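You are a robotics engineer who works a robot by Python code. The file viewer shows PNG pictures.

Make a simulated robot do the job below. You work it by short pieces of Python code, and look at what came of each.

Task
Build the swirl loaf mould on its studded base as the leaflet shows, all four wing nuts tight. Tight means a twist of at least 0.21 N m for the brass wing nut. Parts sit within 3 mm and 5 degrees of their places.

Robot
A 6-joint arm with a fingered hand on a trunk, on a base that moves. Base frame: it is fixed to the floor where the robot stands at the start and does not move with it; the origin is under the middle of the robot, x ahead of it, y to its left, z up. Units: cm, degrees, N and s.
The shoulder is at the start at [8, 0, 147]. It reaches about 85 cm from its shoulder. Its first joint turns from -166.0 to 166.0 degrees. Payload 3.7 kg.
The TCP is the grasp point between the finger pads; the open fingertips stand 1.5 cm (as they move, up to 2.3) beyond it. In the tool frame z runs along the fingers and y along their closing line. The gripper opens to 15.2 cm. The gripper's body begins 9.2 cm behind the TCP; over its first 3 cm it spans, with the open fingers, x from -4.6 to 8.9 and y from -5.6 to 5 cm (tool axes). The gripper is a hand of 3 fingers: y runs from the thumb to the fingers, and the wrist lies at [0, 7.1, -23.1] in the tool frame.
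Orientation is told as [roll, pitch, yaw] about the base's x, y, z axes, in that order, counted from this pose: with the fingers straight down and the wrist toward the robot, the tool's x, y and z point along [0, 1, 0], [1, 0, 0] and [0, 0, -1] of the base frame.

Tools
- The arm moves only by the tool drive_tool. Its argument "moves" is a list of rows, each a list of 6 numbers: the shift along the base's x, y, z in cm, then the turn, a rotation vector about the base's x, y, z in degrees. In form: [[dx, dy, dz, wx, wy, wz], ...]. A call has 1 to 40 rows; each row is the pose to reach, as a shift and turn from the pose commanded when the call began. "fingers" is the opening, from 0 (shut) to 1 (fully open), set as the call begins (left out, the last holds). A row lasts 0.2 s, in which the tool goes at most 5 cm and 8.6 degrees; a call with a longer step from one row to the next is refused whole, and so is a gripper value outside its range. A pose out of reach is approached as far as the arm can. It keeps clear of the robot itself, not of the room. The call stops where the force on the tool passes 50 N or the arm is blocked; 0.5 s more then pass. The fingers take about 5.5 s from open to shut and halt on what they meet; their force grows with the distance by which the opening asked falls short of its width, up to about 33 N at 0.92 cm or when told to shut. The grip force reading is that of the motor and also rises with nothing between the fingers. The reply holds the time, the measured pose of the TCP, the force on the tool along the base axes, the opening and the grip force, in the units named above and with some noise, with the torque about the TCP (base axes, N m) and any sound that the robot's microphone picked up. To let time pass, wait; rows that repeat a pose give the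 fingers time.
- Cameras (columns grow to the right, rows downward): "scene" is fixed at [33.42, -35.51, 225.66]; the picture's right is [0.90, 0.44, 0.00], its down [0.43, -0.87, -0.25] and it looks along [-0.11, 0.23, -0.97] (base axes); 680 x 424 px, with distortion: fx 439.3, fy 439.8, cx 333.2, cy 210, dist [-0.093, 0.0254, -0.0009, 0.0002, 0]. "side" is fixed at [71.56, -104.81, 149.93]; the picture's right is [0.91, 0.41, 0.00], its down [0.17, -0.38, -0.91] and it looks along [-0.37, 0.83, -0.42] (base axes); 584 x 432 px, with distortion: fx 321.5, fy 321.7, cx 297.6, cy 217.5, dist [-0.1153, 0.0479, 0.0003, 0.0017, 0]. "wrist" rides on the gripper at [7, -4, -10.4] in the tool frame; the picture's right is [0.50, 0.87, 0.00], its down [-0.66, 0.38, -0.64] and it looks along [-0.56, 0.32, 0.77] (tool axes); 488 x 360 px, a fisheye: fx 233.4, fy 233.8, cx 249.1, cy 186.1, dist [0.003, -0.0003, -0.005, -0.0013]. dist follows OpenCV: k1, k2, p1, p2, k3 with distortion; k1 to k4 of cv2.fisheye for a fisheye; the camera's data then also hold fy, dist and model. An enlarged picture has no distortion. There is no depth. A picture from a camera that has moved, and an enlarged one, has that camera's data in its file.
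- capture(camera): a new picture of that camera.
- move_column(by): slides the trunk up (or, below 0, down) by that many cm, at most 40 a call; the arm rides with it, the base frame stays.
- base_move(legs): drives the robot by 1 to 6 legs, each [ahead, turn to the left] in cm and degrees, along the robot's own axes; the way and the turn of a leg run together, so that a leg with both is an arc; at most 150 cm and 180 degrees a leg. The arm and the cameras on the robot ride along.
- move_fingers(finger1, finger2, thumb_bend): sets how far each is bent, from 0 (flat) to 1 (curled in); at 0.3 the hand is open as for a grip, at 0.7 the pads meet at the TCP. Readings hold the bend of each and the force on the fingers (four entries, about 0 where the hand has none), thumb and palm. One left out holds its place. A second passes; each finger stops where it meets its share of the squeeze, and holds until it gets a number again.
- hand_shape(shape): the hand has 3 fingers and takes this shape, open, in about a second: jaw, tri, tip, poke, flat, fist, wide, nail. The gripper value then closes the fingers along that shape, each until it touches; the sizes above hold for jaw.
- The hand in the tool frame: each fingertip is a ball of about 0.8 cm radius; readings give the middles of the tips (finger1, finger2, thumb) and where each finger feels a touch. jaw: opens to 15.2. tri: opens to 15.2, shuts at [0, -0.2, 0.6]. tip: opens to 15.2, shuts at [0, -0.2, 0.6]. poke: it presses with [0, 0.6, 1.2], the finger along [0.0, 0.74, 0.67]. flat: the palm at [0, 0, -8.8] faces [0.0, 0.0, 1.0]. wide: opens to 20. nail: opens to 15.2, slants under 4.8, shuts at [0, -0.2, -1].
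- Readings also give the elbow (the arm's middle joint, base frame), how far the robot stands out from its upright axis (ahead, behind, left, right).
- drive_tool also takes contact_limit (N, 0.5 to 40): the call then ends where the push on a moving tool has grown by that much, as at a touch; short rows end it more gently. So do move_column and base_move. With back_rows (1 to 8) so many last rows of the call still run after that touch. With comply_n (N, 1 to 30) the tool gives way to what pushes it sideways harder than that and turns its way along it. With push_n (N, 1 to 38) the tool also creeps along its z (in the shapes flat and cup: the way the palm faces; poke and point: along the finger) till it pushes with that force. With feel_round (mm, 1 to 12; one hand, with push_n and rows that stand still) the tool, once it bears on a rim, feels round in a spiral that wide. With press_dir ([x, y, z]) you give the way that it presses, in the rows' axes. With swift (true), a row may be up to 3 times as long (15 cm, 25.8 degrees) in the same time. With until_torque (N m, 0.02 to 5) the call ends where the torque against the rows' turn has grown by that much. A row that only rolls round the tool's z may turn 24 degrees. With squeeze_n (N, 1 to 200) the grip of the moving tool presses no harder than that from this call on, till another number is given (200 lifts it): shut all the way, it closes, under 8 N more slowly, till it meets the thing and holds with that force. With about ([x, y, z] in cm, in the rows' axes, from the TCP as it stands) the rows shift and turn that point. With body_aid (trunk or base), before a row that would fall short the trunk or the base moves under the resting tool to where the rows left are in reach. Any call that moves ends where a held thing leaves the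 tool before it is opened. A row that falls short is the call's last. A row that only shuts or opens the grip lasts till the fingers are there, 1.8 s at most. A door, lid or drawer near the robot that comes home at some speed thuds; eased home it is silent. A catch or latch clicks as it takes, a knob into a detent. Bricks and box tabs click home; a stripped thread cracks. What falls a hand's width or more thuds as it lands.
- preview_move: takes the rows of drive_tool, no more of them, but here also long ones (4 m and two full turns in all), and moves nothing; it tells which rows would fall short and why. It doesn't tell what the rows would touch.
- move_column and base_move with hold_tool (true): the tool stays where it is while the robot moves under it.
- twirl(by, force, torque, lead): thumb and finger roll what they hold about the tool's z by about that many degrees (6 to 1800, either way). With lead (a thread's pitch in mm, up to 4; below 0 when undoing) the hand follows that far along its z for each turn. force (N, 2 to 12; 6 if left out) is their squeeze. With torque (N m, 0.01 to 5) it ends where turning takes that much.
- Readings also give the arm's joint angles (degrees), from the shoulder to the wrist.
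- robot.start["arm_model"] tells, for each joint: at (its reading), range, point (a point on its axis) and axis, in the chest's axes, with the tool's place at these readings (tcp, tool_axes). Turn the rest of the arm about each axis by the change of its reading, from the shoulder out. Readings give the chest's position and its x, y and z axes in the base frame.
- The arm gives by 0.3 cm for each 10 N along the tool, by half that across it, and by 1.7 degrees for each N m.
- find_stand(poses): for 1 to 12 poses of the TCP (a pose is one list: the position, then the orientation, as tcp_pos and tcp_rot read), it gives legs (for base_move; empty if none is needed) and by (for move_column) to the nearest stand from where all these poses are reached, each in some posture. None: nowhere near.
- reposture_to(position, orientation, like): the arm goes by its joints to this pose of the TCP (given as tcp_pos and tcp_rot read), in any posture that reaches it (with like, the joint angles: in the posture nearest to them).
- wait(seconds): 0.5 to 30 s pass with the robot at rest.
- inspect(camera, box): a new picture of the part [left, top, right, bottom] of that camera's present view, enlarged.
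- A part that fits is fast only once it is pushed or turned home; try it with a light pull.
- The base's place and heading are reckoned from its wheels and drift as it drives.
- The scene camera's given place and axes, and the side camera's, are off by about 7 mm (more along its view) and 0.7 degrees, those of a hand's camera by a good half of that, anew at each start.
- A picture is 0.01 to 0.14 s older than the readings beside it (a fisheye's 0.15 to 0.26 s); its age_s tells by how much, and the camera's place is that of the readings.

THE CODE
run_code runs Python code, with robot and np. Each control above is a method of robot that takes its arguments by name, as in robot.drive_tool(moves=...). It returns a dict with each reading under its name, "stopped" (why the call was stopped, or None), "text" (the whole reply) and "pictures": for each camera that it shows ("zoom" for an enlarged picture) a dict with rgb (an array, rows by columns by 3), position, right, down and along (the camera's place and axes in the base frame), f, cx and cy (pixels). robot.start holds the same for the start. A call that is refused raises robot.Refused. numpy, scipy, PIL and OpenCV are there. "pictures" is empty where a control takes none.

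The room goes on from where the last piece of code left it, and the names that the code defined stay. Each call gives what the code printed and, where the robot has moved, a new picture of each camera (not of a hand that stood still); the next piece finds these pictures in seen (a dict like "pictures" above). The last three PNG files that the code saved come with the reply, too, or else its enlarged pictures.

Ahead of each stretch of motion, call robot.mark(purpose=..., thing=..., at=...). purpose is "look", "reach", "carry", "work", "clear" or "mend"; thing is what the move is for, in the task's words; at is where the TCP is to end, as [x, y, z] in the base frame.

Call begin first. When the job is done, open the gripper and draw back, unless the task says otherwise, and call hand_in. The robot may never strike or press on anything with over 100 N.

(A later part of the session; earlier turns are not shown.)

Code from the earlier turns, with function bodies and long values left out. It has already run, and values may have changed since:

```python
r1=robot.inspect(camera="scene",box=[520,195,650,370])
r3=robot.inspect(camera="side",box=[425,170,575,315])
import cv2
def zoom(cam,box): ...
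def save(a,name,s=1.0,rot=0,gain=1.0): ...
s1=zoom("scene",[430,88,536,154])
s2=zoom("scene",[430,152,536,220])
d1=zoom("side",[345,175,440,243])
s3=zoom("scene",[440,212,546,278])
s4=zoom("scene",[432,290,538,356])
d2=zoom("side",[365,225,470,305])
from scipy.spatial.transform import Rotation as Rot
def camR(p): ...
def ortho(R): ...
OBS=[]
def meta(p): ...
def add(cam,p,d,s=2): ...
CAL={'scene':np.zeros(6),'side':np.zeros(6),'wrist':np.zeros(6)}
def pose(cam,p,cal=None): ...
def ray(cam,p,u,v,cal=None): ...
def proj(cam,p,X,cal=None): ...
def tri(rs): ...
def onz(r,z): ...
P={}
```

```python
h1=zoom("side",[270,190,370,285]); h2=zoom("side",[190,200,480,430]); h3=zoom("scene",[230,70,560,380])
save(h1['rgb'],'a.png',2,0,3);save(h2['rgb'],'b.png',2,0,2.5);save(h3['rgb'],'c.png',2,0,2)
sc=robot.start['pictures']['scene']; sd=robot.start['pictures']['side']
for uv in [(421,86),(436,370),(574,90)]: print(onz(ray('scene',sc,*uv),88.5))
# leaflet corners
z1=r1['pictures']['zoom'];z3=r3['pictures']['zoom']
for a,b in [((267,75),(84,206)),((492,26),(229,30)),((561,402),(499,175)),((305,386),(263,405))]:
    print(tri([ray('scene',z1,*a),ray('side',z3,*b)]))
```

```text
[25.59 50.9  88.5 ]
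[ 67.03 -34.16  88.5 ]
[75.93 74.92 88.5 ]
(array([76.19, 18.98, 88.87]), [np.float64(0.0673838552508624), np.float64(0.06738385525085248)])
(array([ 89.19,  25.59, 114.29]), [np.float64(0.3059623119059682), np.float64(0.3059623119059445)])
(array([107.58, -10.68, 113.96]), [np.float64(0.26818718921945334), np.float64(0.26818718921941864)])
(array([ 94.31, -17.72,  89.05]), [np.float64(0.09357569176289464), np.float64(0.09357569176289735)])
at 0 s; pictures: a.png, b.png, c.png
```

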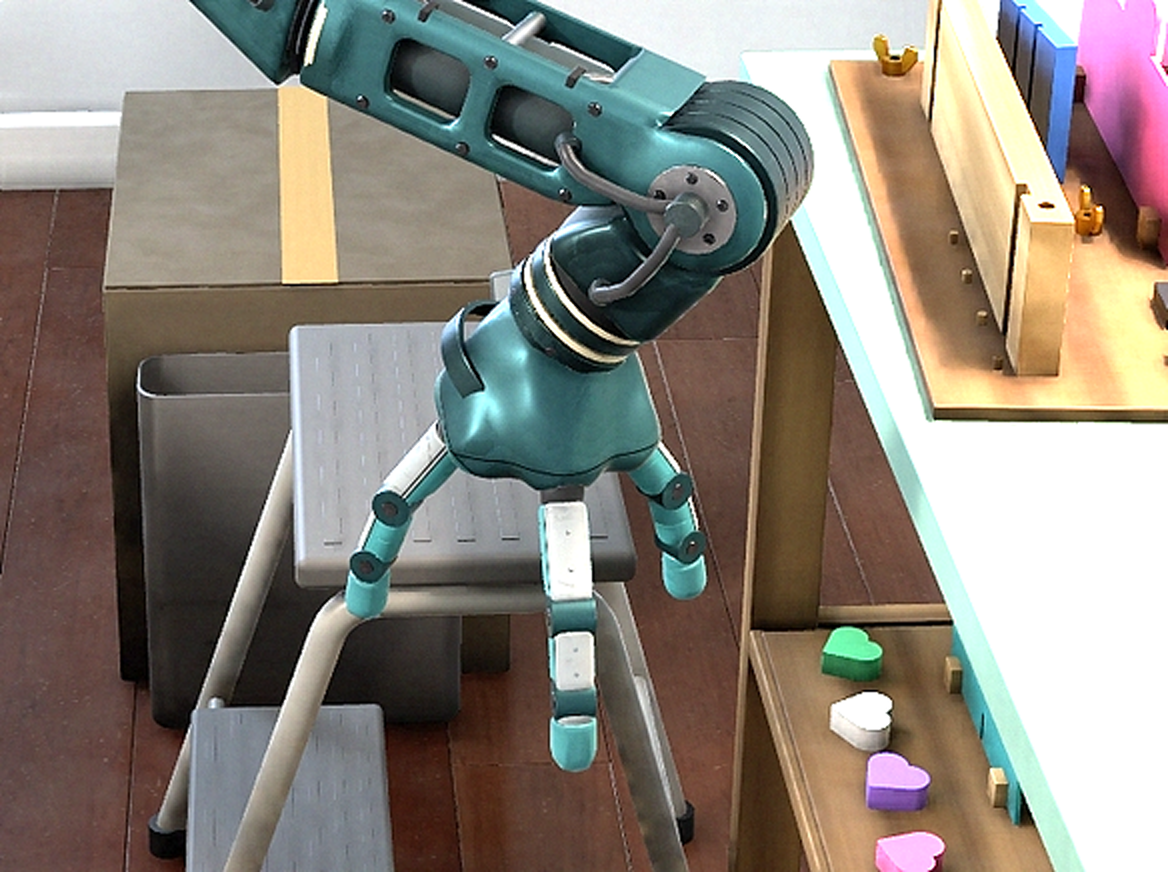

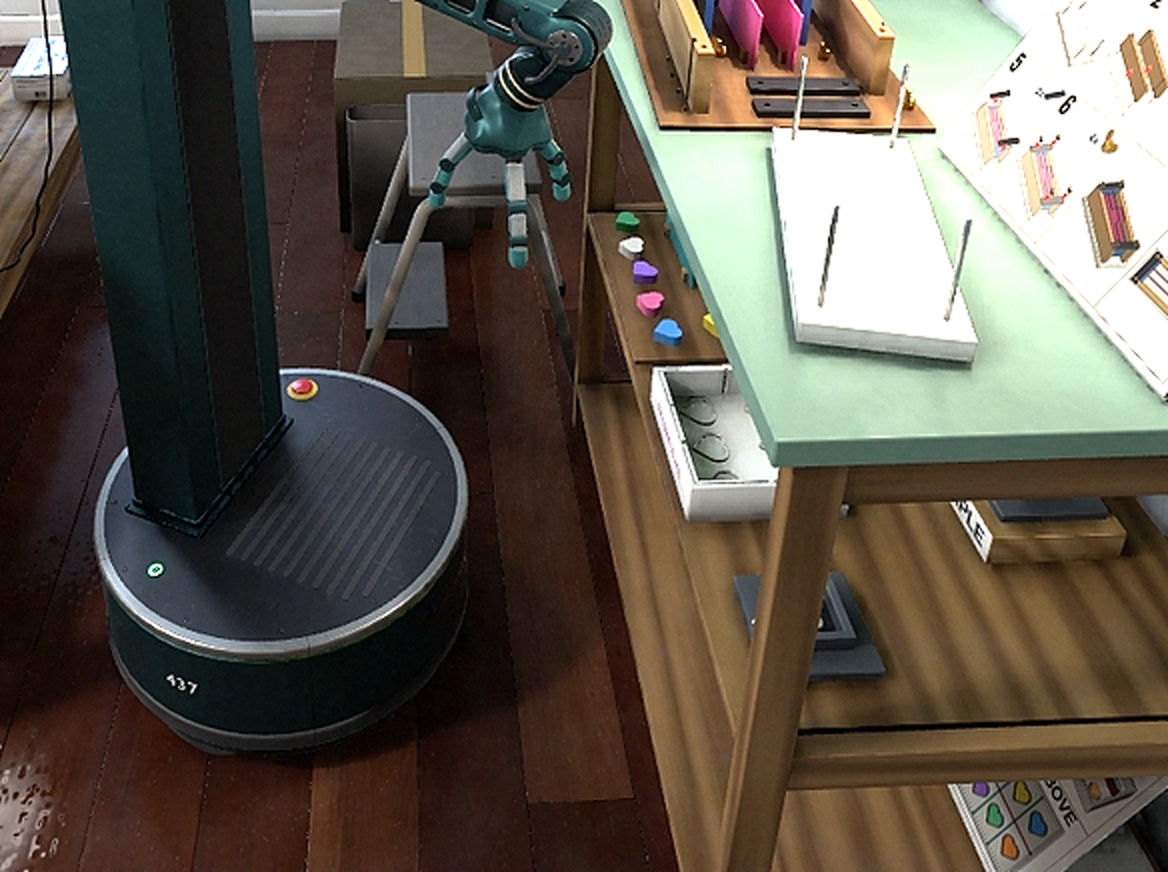

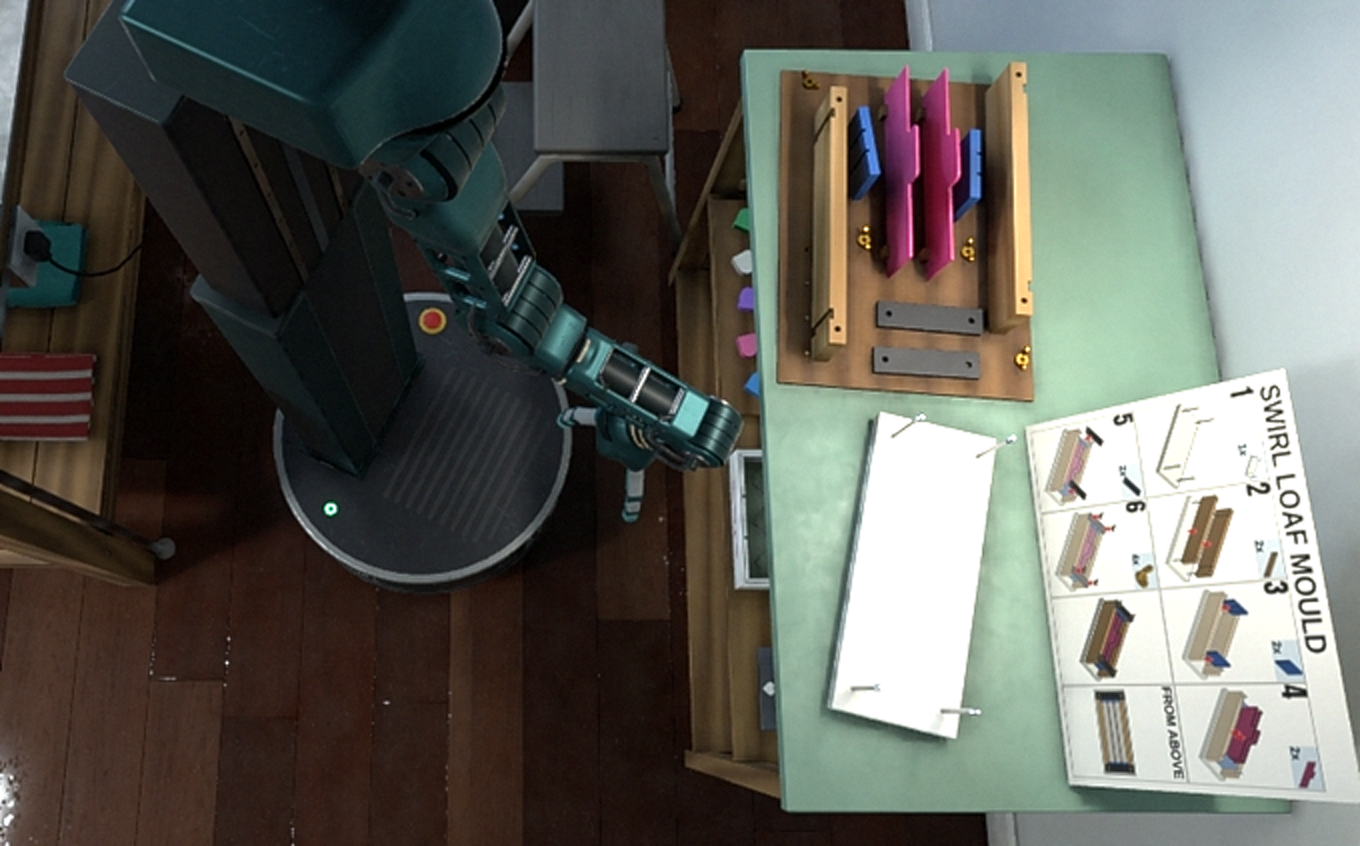

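```python
AM=robot.start['arm_model']; q0=np.array(AM['at']); RNG=np.array(AM['range']); JP=np.array(AM['point']); JA=np.array(AM['axis'])
R0=np.array([[0,1,0],[1,0,0],[0,0,-1.]]).T
def RPY(r,p,y): return Rot.from_euler('xyz',[r,p,y],degrees=True).as_matrix()@R0
def Rz(a): return Rot.from_euler('z',a,degrees=True).as_matrix()
def rv(v): return Rot.from_rotvec(np.radians(v)).as_matrix()
def fk(q):
    R=np.eye(3);t=np.zeros(3);pts=[]
    for i in range(7):
        pts.append(R@JP[i]+t)
        if i==2: continue
        Ri=rv(JA[i]/np.linalg.norm(JA[i])*(q[i]-q0[i])); t=t+R@(JP[i]-Ri@JP[i]); R=R@Ri
    return R@np.array(AM['tcp'])+t, R@ortho(np.array(AM['tool_axes']).T), pts
U=(JP[3]-JP[1])[[0,2]];F=(JP[5]-JP[3])[[0,2]];LU,LF=np.linalg.norm(U),np.linalg.norm(F)
aU=np.degrees(np.arctan2(U[0],-U[1]));aF=np.degrees(np.arctan2(F[0],-F[1]))
print(LU,LF,aU,aF)
def wrap(a): return (a+180)%360-180
def ik(p,R,chest,head=0):
    p=Rz(-head)@(np.array(p)-chest);R=Rz(-head)@R
    w=p+R@np.array([0,7.07,-23.06])-JP[1]
    q=np.zeros(7);q[0]=-np.degrees(np.arctan2(w[1],w[0]));r=np.hypot(w[0],w[1]);D=np.linalg.norm(w)
    c=(D*D-LU*LU-LF*LF)/(2*LU*LF)
    if abs(c)>1: return []
    e=np.degrees(np.arccos(c)); a=np.degrees(np.arctan2(r,-w[2]))-np.degrees(np.arctan2(LF*np.sin(np.radians(e)),LU+LF*c))
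    q[1]=q0[1]+a-aU;q[3]=q0[3]+e-(aF-aU)
    Ra=rv(JA[0]*q[0])@rv(JA[1]*(q[1]-q0[1]+q[3]-q0[3]))
    M=Ra.T@R@R0.T
    a5=JA[4]/np.linalg.norm(JA[4]);a6=np.array([0,-1.,0]);a7=JA[6]/np.linalg.norm(JA[6])
    t=M@a7;out=[]
    for s in (-1,1):
        qq=q.copy();qq[5]=s*np.degrees(np.arccos(np.clip(t@a5,-1,1)))
        v=rv(a6*(qq[5]-q0[5]))@a7;v1=v-a5*(v@a5);t1=t-a5*(t@a5)
        qq[4]=np.degrees(np.arctan2(np.cross(v1,t1)@a5,v1@t1))
        N=(rv(a5*qq[4])@rv(a6*(qq[5]-q0[5]))).T@M
        qq[6]=np.degrees(Rot.from_matrix(N).as_rotvec()@a7)
        m=np.delete(np.minimum(qq-RNG[:,0],RNG[:,1]-qq),2).min()
        out.append((m,qq))
    return out
print(ik([32.98,0,147-67.16],RPY(0,0,0),np.array([0,0,147])))
T=dict(A=[44.6,30.9,96],Ahi=[44.6,30.9,110],B=[63,43.6,96],Bhi=[63,43.6,110],WF=[75,-2,98],WFhi=[75,-2,110],WN=[65,-4,98],E1=[44.5,41,96],E2=[57,43.8,96],n1=[35,49.4,90],n4=[73.5,26.5,90],S1=[61.8,10.3,102],S2=[71.7,12.4,102],S3=[68.4,-18.7,102],S4=[78.3,-16.6,102])
for ch in ([16,0,140],[16,0,130],[16,0,122]):
    print(ch,' yaw -180..170')
    for n,p in T.items():
        s=''
        for y in range(-180,180,10):
            so=ik(p,RPY(0,0,y),np.array(ch))
            s+=('|' if y%90==0 else '')+('.' if not so else '#' if so[0][0]>3 and so[1][0]>3 else 'o' if so[0][0]>3 else '+' if so[1][0]>3 else '-')
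        print(f'{n:5s}',s)
```

```text
34.31644649435603 26.404077336653895 13.343770945356045 66.04632406584653
[(np.float64(1.341447967277304), array([  -0.  ,    7.49,    0.  ,   66.17,   -0.  , -113.66,   -0.  ])), (np.float64(-58.658552032722696), array([ -0.  ,   7.49,   0.  ,  66.17, 179.95, 113.66, 179.98]))]
[16, 0, 140]  yaw -180..170
A     |ooooo--oo|ooooo----|---------|--------o
Ahi   |---------|---------|---------|---------
B     |oooo--ooo|oooo.....|.........|.......oo
Bhi   |oooo---oo|oooooo...|.........|....ooooo
WF    |-oooooooo|o------..|..------o|oooooooo-
WFhi  |--ooooo--|---------|---------|---ooooo-
WN    |-ooooooo-|---------|---------|-ooooooo-
E1    |oooooo--o|ooooooo--|---------|-------oo
E2    |ooooo--oo|ooooooo..|.........|....ooooo
n1    |ooooooo--|ooooooooo|oo.......|.....oooo
n4    |ooo-ooooo|oo.......|.........|.....oooo
S1    |o--ooooo-|---------|---------|-----oooo
S2    |o--oooooo|o--------|---------|---oooooo
S3    |oooooo---|---------|--------o|oooooo--o
S4    |ooooooooo|.........|......ooo|ooooooo--
[16, 0, 130]  yaw -180..170
A     |---o----o|---------|---------|---------
Ahi   |---------|---------|---------|---------
B     |oooo--ooo|oooooo...|.........|.....oooo
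Bhi   |oooo---oo|oooo---..|.........|....--ooo
WF    |--oooooo-|---------|---------|--oooooo-
WFhi  |---------|---------|---------|---------
WN    |--o------|---------|---------|------o--
E1    |-oooo---o|oooo-----|---------|---------
E2    |ooooo--oo|oooooo---|-........|..----ooo
n1    |ooooooo--|oooooooo-|---------|--------o
n4    |oo--ooooo|ooooo....|.........|..ooooooo
S1    |---------|---------|---------|---------
S2    |----ooo--|---------|---------|------ooo
S3    |ooo------|---------|---------|---ooo---
S4    |oooooooo-|--.......|.....---o|ooooooo--
[16, 0, 122]  yaw -180..170
A     |---------|---------|---------|---------
Ahi   |---------|---------|---------|---------
B     |oooo---oo|ooooooo..|.........|....ooooo
Bhi   |oooo---oo|ooo---...|.........|.....--oo
WF    |--ooo----|---------|---------|-----ooo-
WFhi  |---------|---------|---------|---------
WN    |---------|---------|---------|---------
E1    |---------|---------|---------|---------
E2    |oooo---oo|oooo-----|--.......|--------o
n1    |-oooooo--|-ooooo---|---------|---------
n4    |oo---oooo|oooo--...|.........|---oooooo
S1    |---------|---------|---------|---------
S2    |---------|---------|---------|---------
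S3    |---------|---------|---------|---------
S4    |oooooo---|--.......|.....----|-ooooo---
at 0 s; pictures: none, as the robot has not moved
```

```python
T=dict(A=[44.6,30.9,95],Ahi=[44.6,30.9,108],B=[63,43.6,95],Bhi=[63,43.6,108],WF=[75,-2,97],WFhi=[75,-2,108],WN=[65,-4,97],WNhi=[65,-4,108],E1=[44.5,41,95],E1hi=[44.5,41,107],E2=[57,43.8,95],EP=[67.2,9.3,97],EPhi=[67.2,9.3,107],EM=[73,-15.5,97],EMhi=[73,-15.5,107],n1=[35,49.4,91],n2=[50,29,91],n3=[62,33,91],n4=[73.5,26.5,91],S1=[61.8,10.3,102],S2=[71.7,12.4,102],S3=[68.4,-18.7,102],S4=[78.3,-16.6,102])
def table(ch,head=0,T=T,m=1):
    print(ch,' yaw -180..170')
    for n,p in T.items():
        s=''
        for y in range(-180,180,10):
            so=ik(p,RPY(0,0,y),np.array(ch),head)
            if so:
                q=so[0][1]; mm=np.minimum(q-RNG[:,0],RNG[:,1]-q); mm[2]=99
            s+=('|' if y%90==0 else '')+('.' if not so else '#' if so[0][0]>m and so[1][0]>m else 'o' if so[0][0]>m else '+' if so[1][0]>m else str(np.argmin(mm)+1))
        print(f'{n:5s}',s)
for ch in ([16,0,148],[10,0,148],[5,0,140]): table(ch)
```

```text
[16, 0, 148]  yaw -180..170
A     |ooooo77oo|oooooooo6|666666666|66666oooo
Ahi   |ooooo77oo|oooo66666|666666666|66666666o
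B     |..##o7o##|.........|.........|.........
Bhi   |ooooo7ooo|ooooo....|.........|......ooo
WF    |7oooooooo|oo.......|.......oo|ooooooooo
WFhi  |7oooooooo|o66666666|66666666o|oooooooo7
WN    |7oooooooo|o66666666|6666666oo|oooooooo7
WNhi  |7oooooo66|666666666|666666666|66oooooo7
E1    |oooooo77o|ooooooooo|oooooo..o|ooooooooo
E1hi  |oooooo77o|oooooo666|666666666|6666666oo
E2    |ooooo7ooo|oooo.....|.........|........o
EP    |o7ooooooo|oooo66666|66666666o|ooooooooo
EPhi  |o77oooooo|o66666666|666666666|66ooooooo
EM    |ooooooooo|.........|......ooo|ooooooo7o
EMhi  |ooooooooo|666666...|.66666ooo|ooooooo77
n1    |ooooo#oo7|o#oooooo.|.........|.........
n2    |ooooo7ooo|ooooooooo|666666666|66ooooooo
n3    |oo#o7o#oo|oooo.....|.........|.....oooo
n4    |##o7o##..|.........|.........|.........
S1    |o77oooooo|oo6666666|666666666|66ooooooo
S2    |o77oooooo|oooo66666|6..666666|ooooooooo
S3    |ooooooooo|666666666|66666oooo|oooooo77o
S4    |ooooooo..|.........|.........|ooooooo77
[10, 0, 148]  yaw -180..170
A     |ooooo7ooo|oooooooo6|666666666|666oooooo
Ahi   |oooo77ooo|oooo66666|666666666|6666666oo
B     |.........|.........|.........|.........
Bhi   |oooo77ooo|o........|.........|.........
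WF    |7o#ooo...|.........|.........|...oooooo
WFhi  |7oooooooo|o........|.........|oooooooo7
WN    |7oooooooo|ooooo6o..|..o6ooooo|oooooooo7
WNhi  |7oooooooo|666666666|666666666|oooooooo7
E1    |oooooo7oo|ooooooooo|.........|...oooooo
E1hi  |ooooo77oo|ooooooo66|666666666|666666ooo
E2    |..##o7o##|.........|.........|.........
EP    |o7ooooooo|ooooo....|........o|ooooooooo
EPhi  |o7ooooooo|oo6666666|666666666|6oooooooo
EM    |ooooo....|.........|.........|..ooo#o77
EMhi  |oooooooo.|.........|........o|ooooooo77
n1    |.ooo##o7o|##oooo...|.........|.........
n2    |oooo7oooo|ooooooooo|ooooooooo|ooooooooo
n3    |###o7o###|.........|.........|.........
n4    |.........|.........|.........|.........
S1    |o77oooooo|ooo666666|666666666|6oooooooo
S2    |o77oooooo|oo.......|.........|.oooooooo
S3    |ooooooooo|.........|......ooo|ooooooo7o
S4    |o........|.........|.........|.....#o77
[5, 0, 140]  yaw -180..170
A     |oooo77ooo|ooooo6666|666666666|66666oooo
Ahi   |oooo77ooo|o66666666|666666666|66666666o
B     |.........|.........|.........|.........
Bhi   |..oo7oo..|.........|.........|.........
WF    |7oooo....|.........|.........|.....oooo
WFhi  |7oooooo..|.........|.........|..oooooo7
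WN    |7oooooooo|ooooo....|.....oooo|oooooooo7
WNhi  |7ooooooo6|666666666|666666666|6ooooooo7
E1    |ooooo77oo|ooooooooo|o........|..ooooooo
E1hi  |ooooo77oo|ooooo6666|666666666|6666666oo
E2    |.##o77o##|.........|.........|.........
EP    |o7ooooooo|ooo......|.........|ooooooooo
EPhi  |77ooooooo|oo6666...|......666|6oooooooo
EM    |oooo.....|.........|.........|...oooo77
EMhi  |oooooo...|.........|.........|.oooooo77
n1    |oooooo77o|ooooooo..|.........|.......oo
n2    |oooo7oooo|ooooooo66|666666666|66ooooooo
n3    |o#o77o#oo|.........|.........|........o
n4    |.........|.........|.........|.........
S1    |o77oooooo|oo6666666|666666666|66ooooooo
S2    |o7ooooooo|.........|.........|...oooooo
S3    |oooooooo.|.........|........o|ooooooo7o
S4    |.........|.........|.........|.........
at 0 s; pictures: none, as the robot has not moved
```

```python
def ang(v): return np.degrees(np.arctan2(v[1],v[0]))
TK=dict(A=([44.6,30.9],21.8,[75,-2],-9,94.3,106.5,95.8),
 B=([63,43.6],21.3,[65.1,-4.2],-8.5,94.3,106.5,95.8),
 E1=([44.5,41],31.1,[73,-15.5],-108.3,94.3,105,95.8),
 E2=([57,43.8],20.5,[67.2,9.3],-97.7,94.3,105,95.8),
 V1=([49.7,41],22.3,[71.3,-2.8],-9.5,96,106,97.5),
 V2=([54.2,42.7],22.3,[68.8,-3.4],-9.5,96,106,97.5),
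 P1=([60.6,26.3],110.8,[66.7,11.4],-8,90.5,103,99.7),
 P2=([62.3,20.8],112,[73.4,-17.6],-9,90.5,103,99.7))
def marg(p,y,sh,hs):
    best=(-99,0,None)
    for h in hs:
        so=ik(p,RPY(0,0,y),np.array([sh[0]-8,sh[1],h]))
        if so:
            m=min(so[0][0],so[0][1][3]-30)
            if m>best[0]: best=(m,np.sign(so[0][1][6]),h)
    return best
def plan(sh,hs,pr=False):
    tot=[]
    for n,(a,y,b,dy,z0,z1,z2) in TK.items():
        res=[]
        for k in range(6):
            yy=y+60*k
            ms=[marg([*a,z0],yy,sh,hs),marg([*a,z1-2],yy,sh,hs),marg([*b,z1],yy+dy,sh,hs),marg([*b,z2],yy+dy,sh,hs)]
            m=min(x[0] for x in ms)
            if len({x[1] for x in ms})>1: m=-99
            res.append(m)
        if pr: print(n,[(int(wrap(y+60*k)),round(float(m))) for k,m in enumerate(res) if m>-6])
        tot.append(max(res))
    return min(tot)
for y in range(-12,15,3):
    print(y,[ (x,round(float(plan([x,y],[148,143,138])))) for x in range(14,33,3) if .899*x+.438*y<24.5])
```

```text
-12 [(14, -99), (17, -99), (20, -99), (23, -99), (26, -99), (29, -99), (32, -14)]
-9 [(14, -99), (17, -99), (20, -99), (23, -99), (26, -99), (29, -8)]
-6 [(14, -99), (17, -99), (20, -99), (23, -99), (26, -4), (29, 1)]
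-3 [(14, -99), (17, -99), (20, -99), (23, 0), (26, 1)]
0 [(14, -99), (17, -99), (20, 5), (23, 2), (26, -1)]
3 [(14, -99), (17, -1), (20, 4), (23, 0)]
6 [(14, -99), (17, 0), (20, 2), (23, 7)]
9 [(14, -99), (17, -2), (20, 9)]
12 [(14, -99), (17, -99), (20, 2)]
at 0 s; pictures: none, as the robot has not moved
```

```python
for sh in ([21,0],[22,4],[23,6],[21,9],[22,8]):
    print(sh); plan(sh,[148,145,142,139,136,133],True)
    for n in ['n1','n2','n3','n4','S1','S2','S3','S4']:
        s=''
        for y in range(-180,180,10):
            m=marg(T[n],y,sh,[148,143,138,133]); s+=('|' if y%90==0 else '')+('.' if m[0]<0 else 'P' if m[1]>0 else 'N')
        print(n,s)
```

```text
[21, 0]
A [(141, -5), (-98, 18)]
B [(-98, 4)]
E1 [(151, -2), (-148, 22), (-28, 6)]
E2 [(-159, 4), (-39, 9)]
V1 [(142, 8), (-97, 13)]
V2 [(142, 15), (-97, 9)]
P1 [(110, 4), (170, 24), (-129, 11), (-69, 7)]
P2 [(112, 6), (-128, 20), (-68, -4)]
n1 |NNNNNNN.P|PPPPPPPPP|PP.......|.....NNNN
n2 |NNNN..PPP|PPPPPPPPP|P........|NNNNNNNNN
n3 |NNNN.PPPP|PPPPPPPP.|.........|.NNNNNNNN
n4 |NNN.PPPPP|P........|.........|.....NNNN
S1 |N..PPPPPP|PP.......|.........|..NNNNNNN
S2 |N..PPPPPP|PPPP.....|........N|NNNNNNNNN
S3 |PPPPPPPPP|PP.......|....NNNNN|NNNNNNN.P
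S4 |PPPPPPP..|.........|........N|NNNNNNN.P
[22, 4]
A [(-98, 15)]
B [(141, 14), (-98, 1)]
E1 [(151, 0), (-148, 20), (-88, -4), (-28, 1)]
E2 [(-159, 4), (-39, 15)]
V1 [(142, 3), (-97, 10)]
V2 [(142, 10), (-97, 6)]
P1 [(110, 1), (170, 19), (-129, 15), (-69, 2)]
P2 [(112, 5), (-128, 23)]
n1 |NNNNNNN.P|PPPPPPPPP|PPPP.....|...NNNNNN
n2 |NNNN.PPPP|PPPPPPPP.|.........|.NNNNNNNN
n3 |NNNN.PPPP|PPPPPPPP.|.........|.NNNNNNNN
n4 |NN.PPPPPP|PPP......|.........|...NNNNNN
S1 |N.PPPPPPP|P........|.........|.NNNNNNNN
S2 |N.PPPPPPP|PPPPPP...|......NNN|NNNNNNNNN
S3 |PPPPPPPPP|P........|....NNNNN|NNNNNN..P
S4 |PPPPPPP..|.........|........N|NNNNNNN.P
[23, 6]
A [(-98, 13)]
B [(141, 18), (-98, -1)]
E1 [(151, 0), (-148, 20), (-88, -1), (-28, -2)]
E2 [(-159, 4), (-39, 10)]
V1 [(142, 1), (-97, 8)]
V2 [(142, 7), (-97, 4)]
P1 [(110, 0), (170, 17), (-129, 16), (-69, 0)]
P2 [(112, 4), (-128, 25)]
n1 |NNNNNNN..|PPPPPPPPP|PPP......|....NNNNN
n2 |NNNN.PPPP|PPPPPPP..|.........|..NNNNNNN
n3 |NNN..PPPP|PPPPPPPP.|........N|NNNNNNNNN
n4 |NN.PPPPPP|PPPP.....|.........|.NNNNNNNN
S1 |..PPPPPPP|P........|.........|.NNNNNNNN
S2 |N.PPPPPPP|PPPP.....|........N|NNNNNNNNN
S3 |PPPPPPPPP|P........|....NNNNN|NNNNNN.PP
S4 |PPPPPPP..|.........|........N|NNNNNNN.P
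[21, 9]
A [(141, -4), (-98, 15)]
B [(141, 20), (-98, 0)]
E1 [(-148, 15), (-88, 2), (-28, -5)]
E2 [(-159, 8), (-39, 7)]
V1 [(142, 2), (-97, 10)]
V2 [(142, 8), (-97, 6)]
P1 [(110, 3), (170, 13), (-129, 21), (-69, 0)]
P2 [(112, 7), (-128, 19)]
n1 |NNNNNNN.P|PPPPPPPPP|PPPPPP...|NNNNNNNNN
n2 |NNN..PPPP|PPPPPPP..|.........|.NNNNNNNN
n3 |NNN.PPPPP|PPPPPPPP.|........N|NNNNNNNNN
n4 |NN.PPPPPP|PPP......|.........|.NNNNNNNN
S1 |.PPPPPPPP|P........|.........|.NNNNNNNN
S2 |..PPPPPPP|PPPPP....|......NNN|NNNNNNNNN
S3 |PPPPPPPPP|.........|....NNNNN|NNNNNN.PP
S4 |PPPP.....|.........|.........|.NNNNN..P
[22, 8]
A [(141, -6), (-98, 15)]
B [(141, 20), (-98, -1)]
E1 [(-148, 17), (-88, 1), (-28, -4)]
E2 [(-159, 7), (-39, 8)]
V1 [(142, 1), (-97, 9)]
V2 [(142, 7), (-97, 5)]
P1 [(110, 2), (170, 14), (-129, 19), (-69, -1)]
P2 [(112, 6), (-128, 20)]
n1 |NNNNNNN.P|PPPPPPPPP|PPPPP....|..NNNNNNN
n2 |NNNN.PPPP|PPPPPPP..|.........|..NNNNNNN
n3 |NNN.PPPPP|PPPPPPPPP|........N|NNNNNNNNN
n4 |NN.PPPPPP|PPPP.....|.........|.NNNNNNNN
S1 |..PPPPPPP|P........|.........|.NNNNNNNN
S2 |..PPPPPPP|PPPP.....|.......NN|NNNNNNNNN
S3 |PPPPPPPPP|.........|....NNNNN|NNNNNN.PP
S4 |PPPPP....|.........|.........|NNNNNNN.P
at 0 s; pictures: none, as the robot has not moved
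```

```python
import time
t=time.time(); c=robot.capture(camera='wrist'); print(time.time()-t, c.keys(), c['text'])
t=time.time(); w1=zoom('wrist',[60,70,160,150]); print(time.time()-t, meta(w1), w1['rgb'].shape)
w2=zoom('wrist',[200,220,300,300]); print(meta(w2))
for i in range(4):
    p=robot.capture(camera='wrist')['pictures']['wrist']; print(p['position'],p['right']*100,p['along']*100)
save(np.hstack([w1['rgb'],w2['rgb']]),'a.png',1.4,0,2)
from scipy.spatial.transform import Slerp
from scipy.interpolate import CubicSpline
LAST=robot.start
def cur(r=None):
    r=r or LAST; return np.array(r['tcp_pos']),RPY(*r['tcp_rot'])
def path(p0,Ra,wps,v=3.5,w=7.5,rad=4.0,ease=True):
    # waypoints (pos,R); corners rounded; returns poses per row
    Ps=[np.array(p0,float)]+[np.array(x[0],float) for x in wps]; Rs=[Ra]+[x[1] for x in wps]
    vs=[np.zeros(3)]+[Rot.from_matrix(R@Ra.T).as_rotvec(degrees=True) for R in Rs[1:]]
    X=[np.r_[a-Ps[0],b] for a,b in zip(Ps,vs)]
    L=lambda d:max(np.linalg.norm(d[:3])/v,np.linalg.norm(d[3:])/w,1e-9)
    pts=[X[0]]
    for i in range(1,len(X)-1):
        a=X[i]+(X[i-1]-X[i])*min(.5,rad/v/L(X[i-1]-X[i])); b=X[i]+(X[i+1]-X[i])*min(.5,rad/v/L(X[i+1]-X[i]))
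        pts+=[(1-t)**2*a+2*t*(1-t)*X[i]+t*t*b for t in np.linspace(0,1,12)]
    pts.append(X[-1]); pts=np.array(pts)
    s=np.r_[0,np.cumsum([L(d) for d in np.diff(pts,axis=0)])]
    n=1
    while True:
        sp=np.array([min(1,(i+1)/2.5,(n-i)/2.5) if ease else 1 for i in range(n)])
        if sp.sum()>=s[-1]: break
        n+=1
    ss=np.cumsum(sp)/sp.sum()*s[-1]
    return np.array([np.interp(ss,s,pts[:,k]) for k in range(6)]).T
def check(rows,r=None,pr=False):
    r=r or LAST; p0,Ra=cur(r); ch=np.array(r['chest position']); hd=r['robot x, y, heading'][2]; out=[]
    for x in rows:
        so=ik(p0+x[:3],rv(x[3:])@Ra,ch,hd)
        out.append(so[0][0] if so else -99)
        if pr: print(p0+x[:3],x[3:],so[0][1] if so else None)
    return min(out)
rows=path(*cur(),[([32,3,86],RPY(0,0,-60)),([31,10,98],RPY(0,0,-92)),([30.6,30.9,103],RPY(0,0,-98))],v=4,w=8)
print(check(rows,pr=True)); print(robot.preview_move(moves=rows.tolist())['text'])
```

```text
0.7668721675872803 dict_keys(['stopped', 'text', 'taken', 'pictures']) taken
0.47661924362182617 {'position': array([29.12,  7.09, 90.3 ]), 'right': array([0.87, 0.5 , 0.  ]), 'down': array([ 0.38, -0.66,  0.64]), 'along': array([ 0.32, -0.56, -0.76]), 'f': 615.0, 'cx': 736.8, 'cy': 519.9, 'age_s': 0.213} (488, 488, 3)
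{'position': array([29.12,  7.09, 90.3 ]), 'right': array([0.87, 0.5 , 0.  ]), 'down': array([ 0.38, -0.66,  0.64]), 'along': array([ 0.32, -0.56, -0.76]), 'f': 1030.5, 'cx': 239.2, 'cy': -109.2, 'age_s': 0.213}
[29.12  7.09 90.3 ] [86.67 49.88  0.04] [ 32.17 -55.85 -76.47]
[29.12  7.09 90.3 ] [86.67 49.88  0.04] [ 32.17 -55.85 -76.47]
[29.12  7.09 90.3 ] [86.67 49.88  0.04] [ 32.17 -55.85 -76.47]
[29.12  7.09 90.3 ] [86.67 49.88  0.04] [ 32.17 -55.85 -76.47]
[32.87  0.16 80.18] [ 0.   -0.   -3.06] [   0.14    6.95    0.     67.7     2.06 -114.59    3.23]
[32.78  0.47 80.81] [ 0.01 -0.01 -9.19] [   0.95    6.15    0.     70.21    5.88 -115.94    9.04]
[32.66  0.85 81.59] [  0.03  -0.01 -16.85] [   1.95    5.03    0.     73.44   10.7  -117.1    16.56]
[32.54  1.23 82.38] [  0.04  -0.02 -24.5 ] [   2.92    3.8     0.     76.77   15.5  -117.64   24.31]
[32.43  1.62 83.16] [  0.05  -0.03 -32.16] [   3.82    2.44    0.     80.18   20.16 -117.55   32.19]
[32.31  2.   83.94] [  0.06  -0.03 -39.82] [   4.65    0.98    0.     83.65   24.55 -116.82   40.11]
[32.19  2.38 84.73] [  0.07  -0.04 -47.48] [   5.37   -0.58    0.     87.17   28.56 -115.47   47.97]
[32.07  2.82 85.6 ] [  0.08  -0.05 -55.13] [   5.85   -2.27    0.     90.96   32.19 -113.65   55.94]
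[31.9   3.77 87.31] [  0.09  -0.05 -62.79] [   5.08   -4.34    0.     96.89   35.96 -112.11   65.85]
[31.67  5.31 89.96] [  0.09  -0.06 -70.45] [   2.75   -6.47    0.    104.78   39.48 -110.57   78.08]
[31.43  6.98 92.83] [  0.08  -0.07 -78.11] [  -0.4    -8.12    0.    112.62   41.62 -108.37   90.88]
[31.19  8.72 95.71] [  0.08  -0.07 -85.76] [  -4.3    -9.13    0.    119.92   41.91 -105.7   103.84]
[30.99 11.62 98.12] [  0.08  -0.08 -91.58] [ -11.58   -8.83    0.    125.08   39.79 -101.94  116.85]
[30.9  15.26 99.26] [  0.08  -0.08 -93.41] [-20.33  -6.94   0.   125.92  36.49 -98.29 126.05]
[ 30.83  18.99 100.15] [  0.08  -0.08 -94.48] [-28.44  -4.07   0.   125.11  32.82 -95.46 133.81]
[ 30.76  22.71 101.04] [  0.08  -0.08 -95.55] [-35.61  -0.46   0.   123.31  28.99 -93.41 140.75]
[ 30.69  26.43 101.93] [  0.07  -0.08 -96.62] [-41.79   3.68   0.   120.54  25.26 -91.88 146.76]
[ 30.63  29.41 102.64] [  0.07  -0.09 -97.47] [-46.08   7.27   0.   117.65  22.44 -90.81 150.92]
[ 30.6  30.9 103. ] [  0.07  -0.09 -97.9 ] [-48.03   9.14   0.   115.99  21.09 -90.28 152.81]
-2.6390161246479664
would fall short: row 2, 3, 4, 5, 6, 7, 8, 9, 10, 11 (row 2: joint 5 at its end (1 is at the shoulder); short by 0.3 cm and 2.0 degrees; another posture of the arm reaches the last pose; with body_aid the robot looks for a place from which the rows are in reach)
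fingertips at the last pose, as now bent (base frame): [[37.3, 25.7, 102.4], [22.9, 27.7, 102.3], [31.8, 39.2, 102.4]]
at 0 s; pictures: scene, wrist, side, a.png
```

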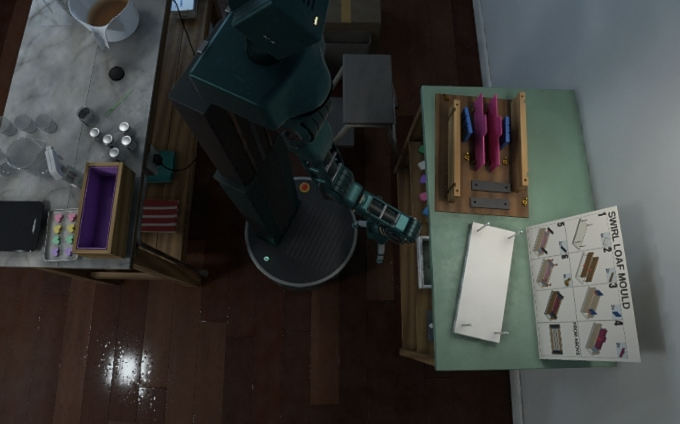

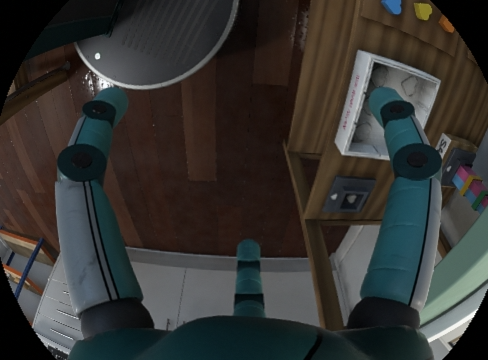

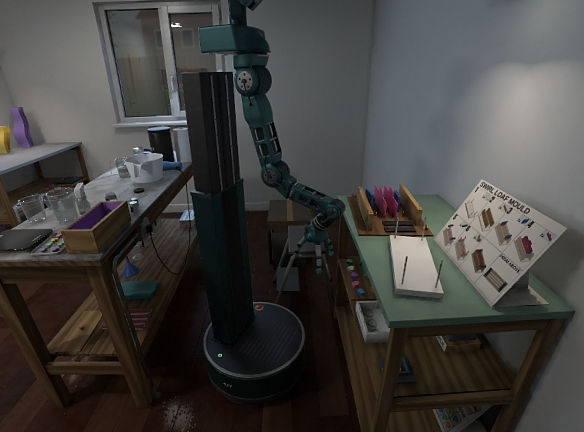

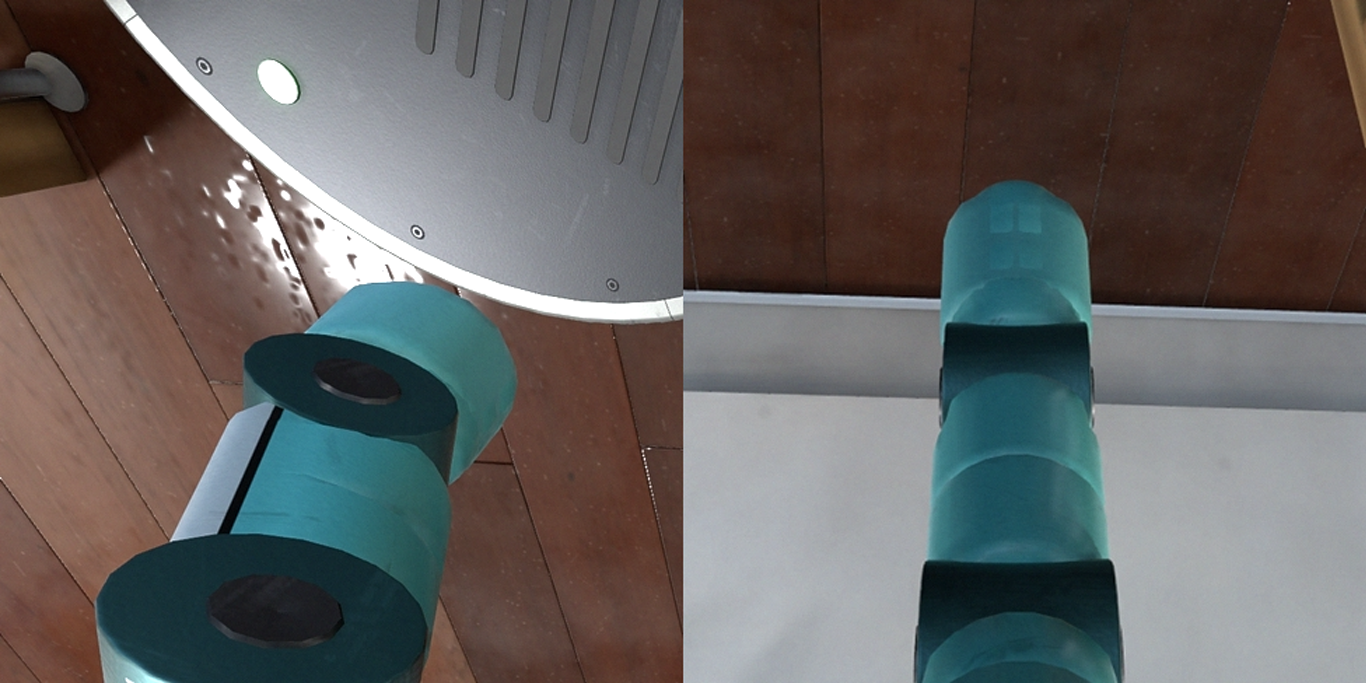

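```python
LOG=[]
def show(r):
    print('t',r['clock'],'pos',r['tcp_pos'],'rot',r['tcp_rot'],'F',r['force'],'T',r['wrist_torque'],'w',r['gripper_width'],'ff',r['finger_force'],r['finger forces'],'stop:',r['stopped'])
    ex=[l for l in r['text'].split('\n') if l.split(':')[0] not in robot.start]
    if ex: print('   ',ex)
def do(name,quiet=False,**kw):
    global LAST
    r=getattr(robot,name)(**kw); LAST=r; LOG.append((name,{k:v for k,v in r.items() if k!='pictures'}))
    if not quiet: show(r)
    return r
def drive(rows,**kw): return do('drive_tool',moves=np.round(np.array(rows,float),4).tolist(),**kw)
rows=path(*cur(),[([32,3,86],rv([0,-8,0])@RPY(0,0,-60)),([31,10,98],RPY(0,0,-92)),([30.0,30.7,104],RPY(0,0,-98))],v=4,w=8)
m=check(rows); pv=robot.preview_move(moves=rows.tolist())['text']; print(m,pv)
if m>0 and 'fall short:' not in pv:
    robot.mark(purpose='reach',thing='first side wall',at=[44,30.7,104])
    r=drive(rows,fingers=0.45)
    print(r['text'],r['pictures'].keys())
```

```text
-1.0253118624000876 would fall short: row 3 (row 3: joint 5 at its end (1 is at the shoulder); short by 0.6 cm and 4.0 degrees; another posture of the arm reaches the last pose; with body_aid the robot looks for a place from which the rows are in reach)
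fingertips at the last pose, as now bent (base frame): [[36.7, 25.5, 103.4], [22.3, 27.5, 103.3], [31.2, 39.0, 103.4]]
at 0 s; pictures: scene, wrist, side
```

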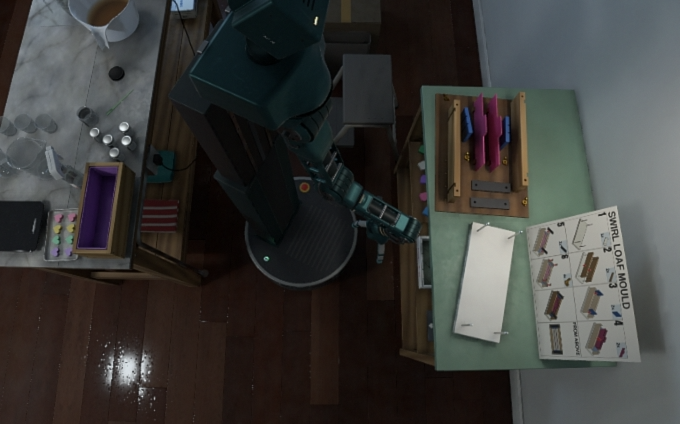

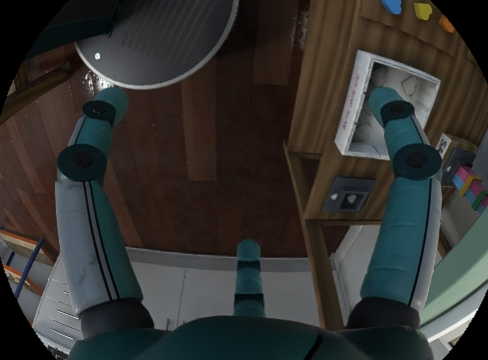

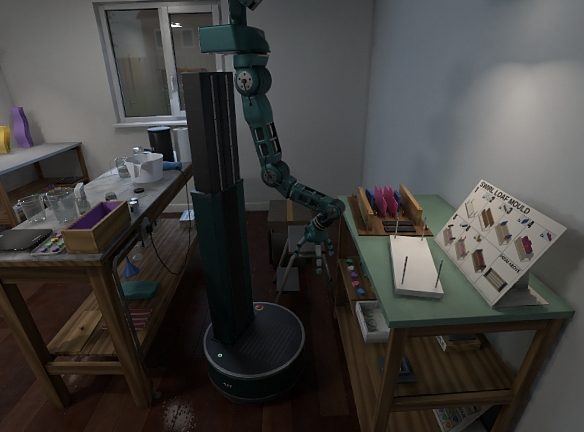

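```python
rows=path(*cur(),[([31,3,82],rv([0,-6,0])@RPY(0,0,-50)),([31,10,98],RPY(0,0,-92)),([30.0,30.7,104],RPY(0,0,-98))],v=4,w=8)
m=check(rows); pv=robot.preview_move(moves=rows.tolist())['text']; print(m,pv)
if m>0 and 'would fall short' not in pv:
    robot.mark(purpose='reach',thing='first side wall',at=[44,30.7,104])
    r=drive(rows,fingers=0.45)
    print(r['text'],r['pictures'].keys())
```

```text
0.8425068106065368 every row is in reach
fingertips at the last pose, as now bent (base frame): [[36.7, 25.5, 103.4], [22.3, 27.5, 103.3], [31.2, 39.0, 103.4]]
t 4.5 pos [30.2, 30.51, 103.8] rot [0.0, 0.0, -97.8] F [-0.4, 0.3, -0.4] T [-0.01, -0.01, -0.01] w 6.86 ff 0.1 [0.0, 0.0, 0.0, 0.0, 0.0, 0.0] stop: None
    ["joints allow a turn about the tool's z of: [20.0, -50.0]"]
clock: 4.5
tcp_pos: [30.2, 30.51, 103.8]
tcp_rot: [0.0, 0.0, -97.8]
force: [-0.4, 0.3, -0.4]
wrist_torque: [-0.01, -0.01, -0.01]
gripper_width: 6.86
finger_force: 0.1
shape: jaw
bend: [0.52, 0.52, 0.52]
finger forces: [0.0, 0.0, 0.0, 0.0, 0.0, 0.0]
fingertips: [[3.72, 2.15, 0.59], [-3.71, 2.11, 0.61], [0.02, -4.34, 0.6]]
joint angles: [-48.2, 9.0, 0.0, 118.3, 21.0, -92.3, 153.4]
elbow: [14.36, 6.41, 114.07]
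joints allow a turn about the tool's z of: [20.0, -50.0]
trunk travel left (down, up): [-83.0, 1.0]
robot x, y, heading: [-0.17, -0.15, 0.0]
stands out: [40.2, 26.8, 38.7, 30.4]
chest position: [0.02, -0.11, 147.0]
chest axes: [[1.0, 0.0, 0.0], [0.0, 1.0, 0.0], [0.0, 0.0, 1.0]] dict_keys([])
at 4 s; pictures: scene, wrist, side
```

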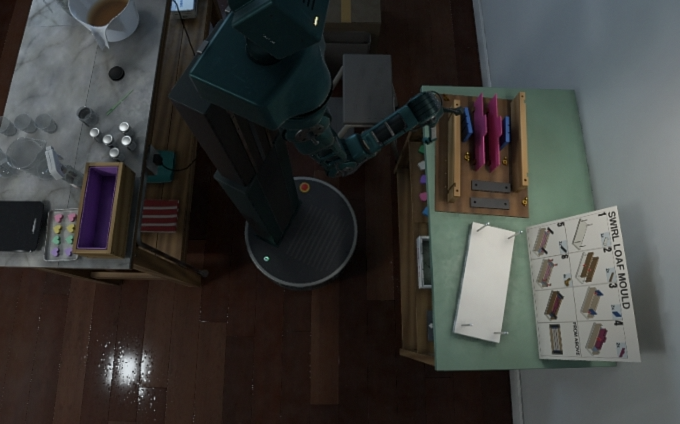

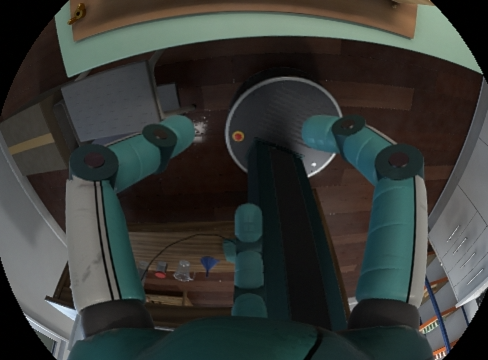

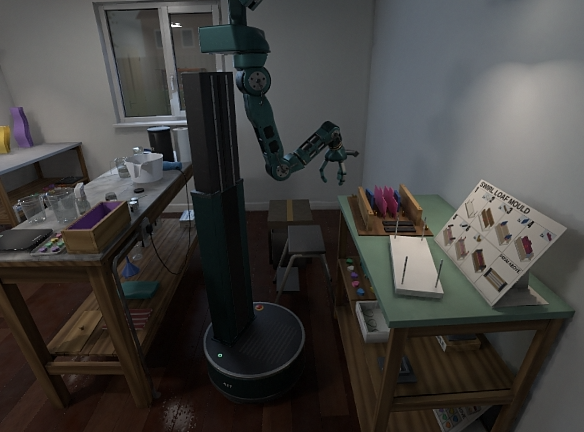

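```python
robot.mark(purpose='reach',thing='first side wall',at=[44.2,30.5,103.8])
r=do('base_move',legs=[[14,0]])
print(r['text'])
h1=zoom("side",[315,125,420,240]); save(h1['rgb'],'a.png',2,0,2.5)
w=robot.capture(camera='wrist')['pictures']['wrist']; save(w['rgb'],'b.png',2.5,0,1.5)
```

```text
t 6.0 pos [44.19, 30.71, 103.91] rot [0.3, 0.1, -97.5] F [-0.3, 0.3, -0.4] T [0.01, -0.02, 0.0] w 6.86 ff 0.1 [0.0, 0.0, 0.0, 0.0, 0.1, 0.0] stop: None
clock: 6.0
tcp_pos: [44.19, 30.71, 103.91]
tcp_rot: [0.3, 0.1, -97.5]
force: [-0.3, 0.3, -0.4]
wrist_torque: [0.01, -0.02, 0.0]
gripper_width: 6.86
finger_force: 0.1
shape: jaw
bend: [0.52, 0.52, 0.52]
finger forces: [0.0, 0.0, 0.0, 0.0, 0.1, 0.0]
fingertips: [[3.72, 2.15, 0.59], [-3.71, 2.11, 0.61], [0.02, -4.34, 0.6]]
joint angles: [-48.1, 9.0, 0.0, 118.3, 21.1, -92.3, 153.4]
elbow: [28.04, 6.58, 113.87]
trunk travel left (down, up): [-83.0, 1.0]
robot x, y, heading: [14.08, -0.14, 0.0]
stands out: [40.0, 26.8, 38.7, 30.4]
chest position: [13.71, 0.09, 147.05]
chest axes: [[1.0, 0.0027, 0.0025], [-0.0027, 1.0, -0.0001], [-0.0025, 0.0001, 1.0]]
at 6 s; pictures: scene, wrist, side, a.png, b.png
```

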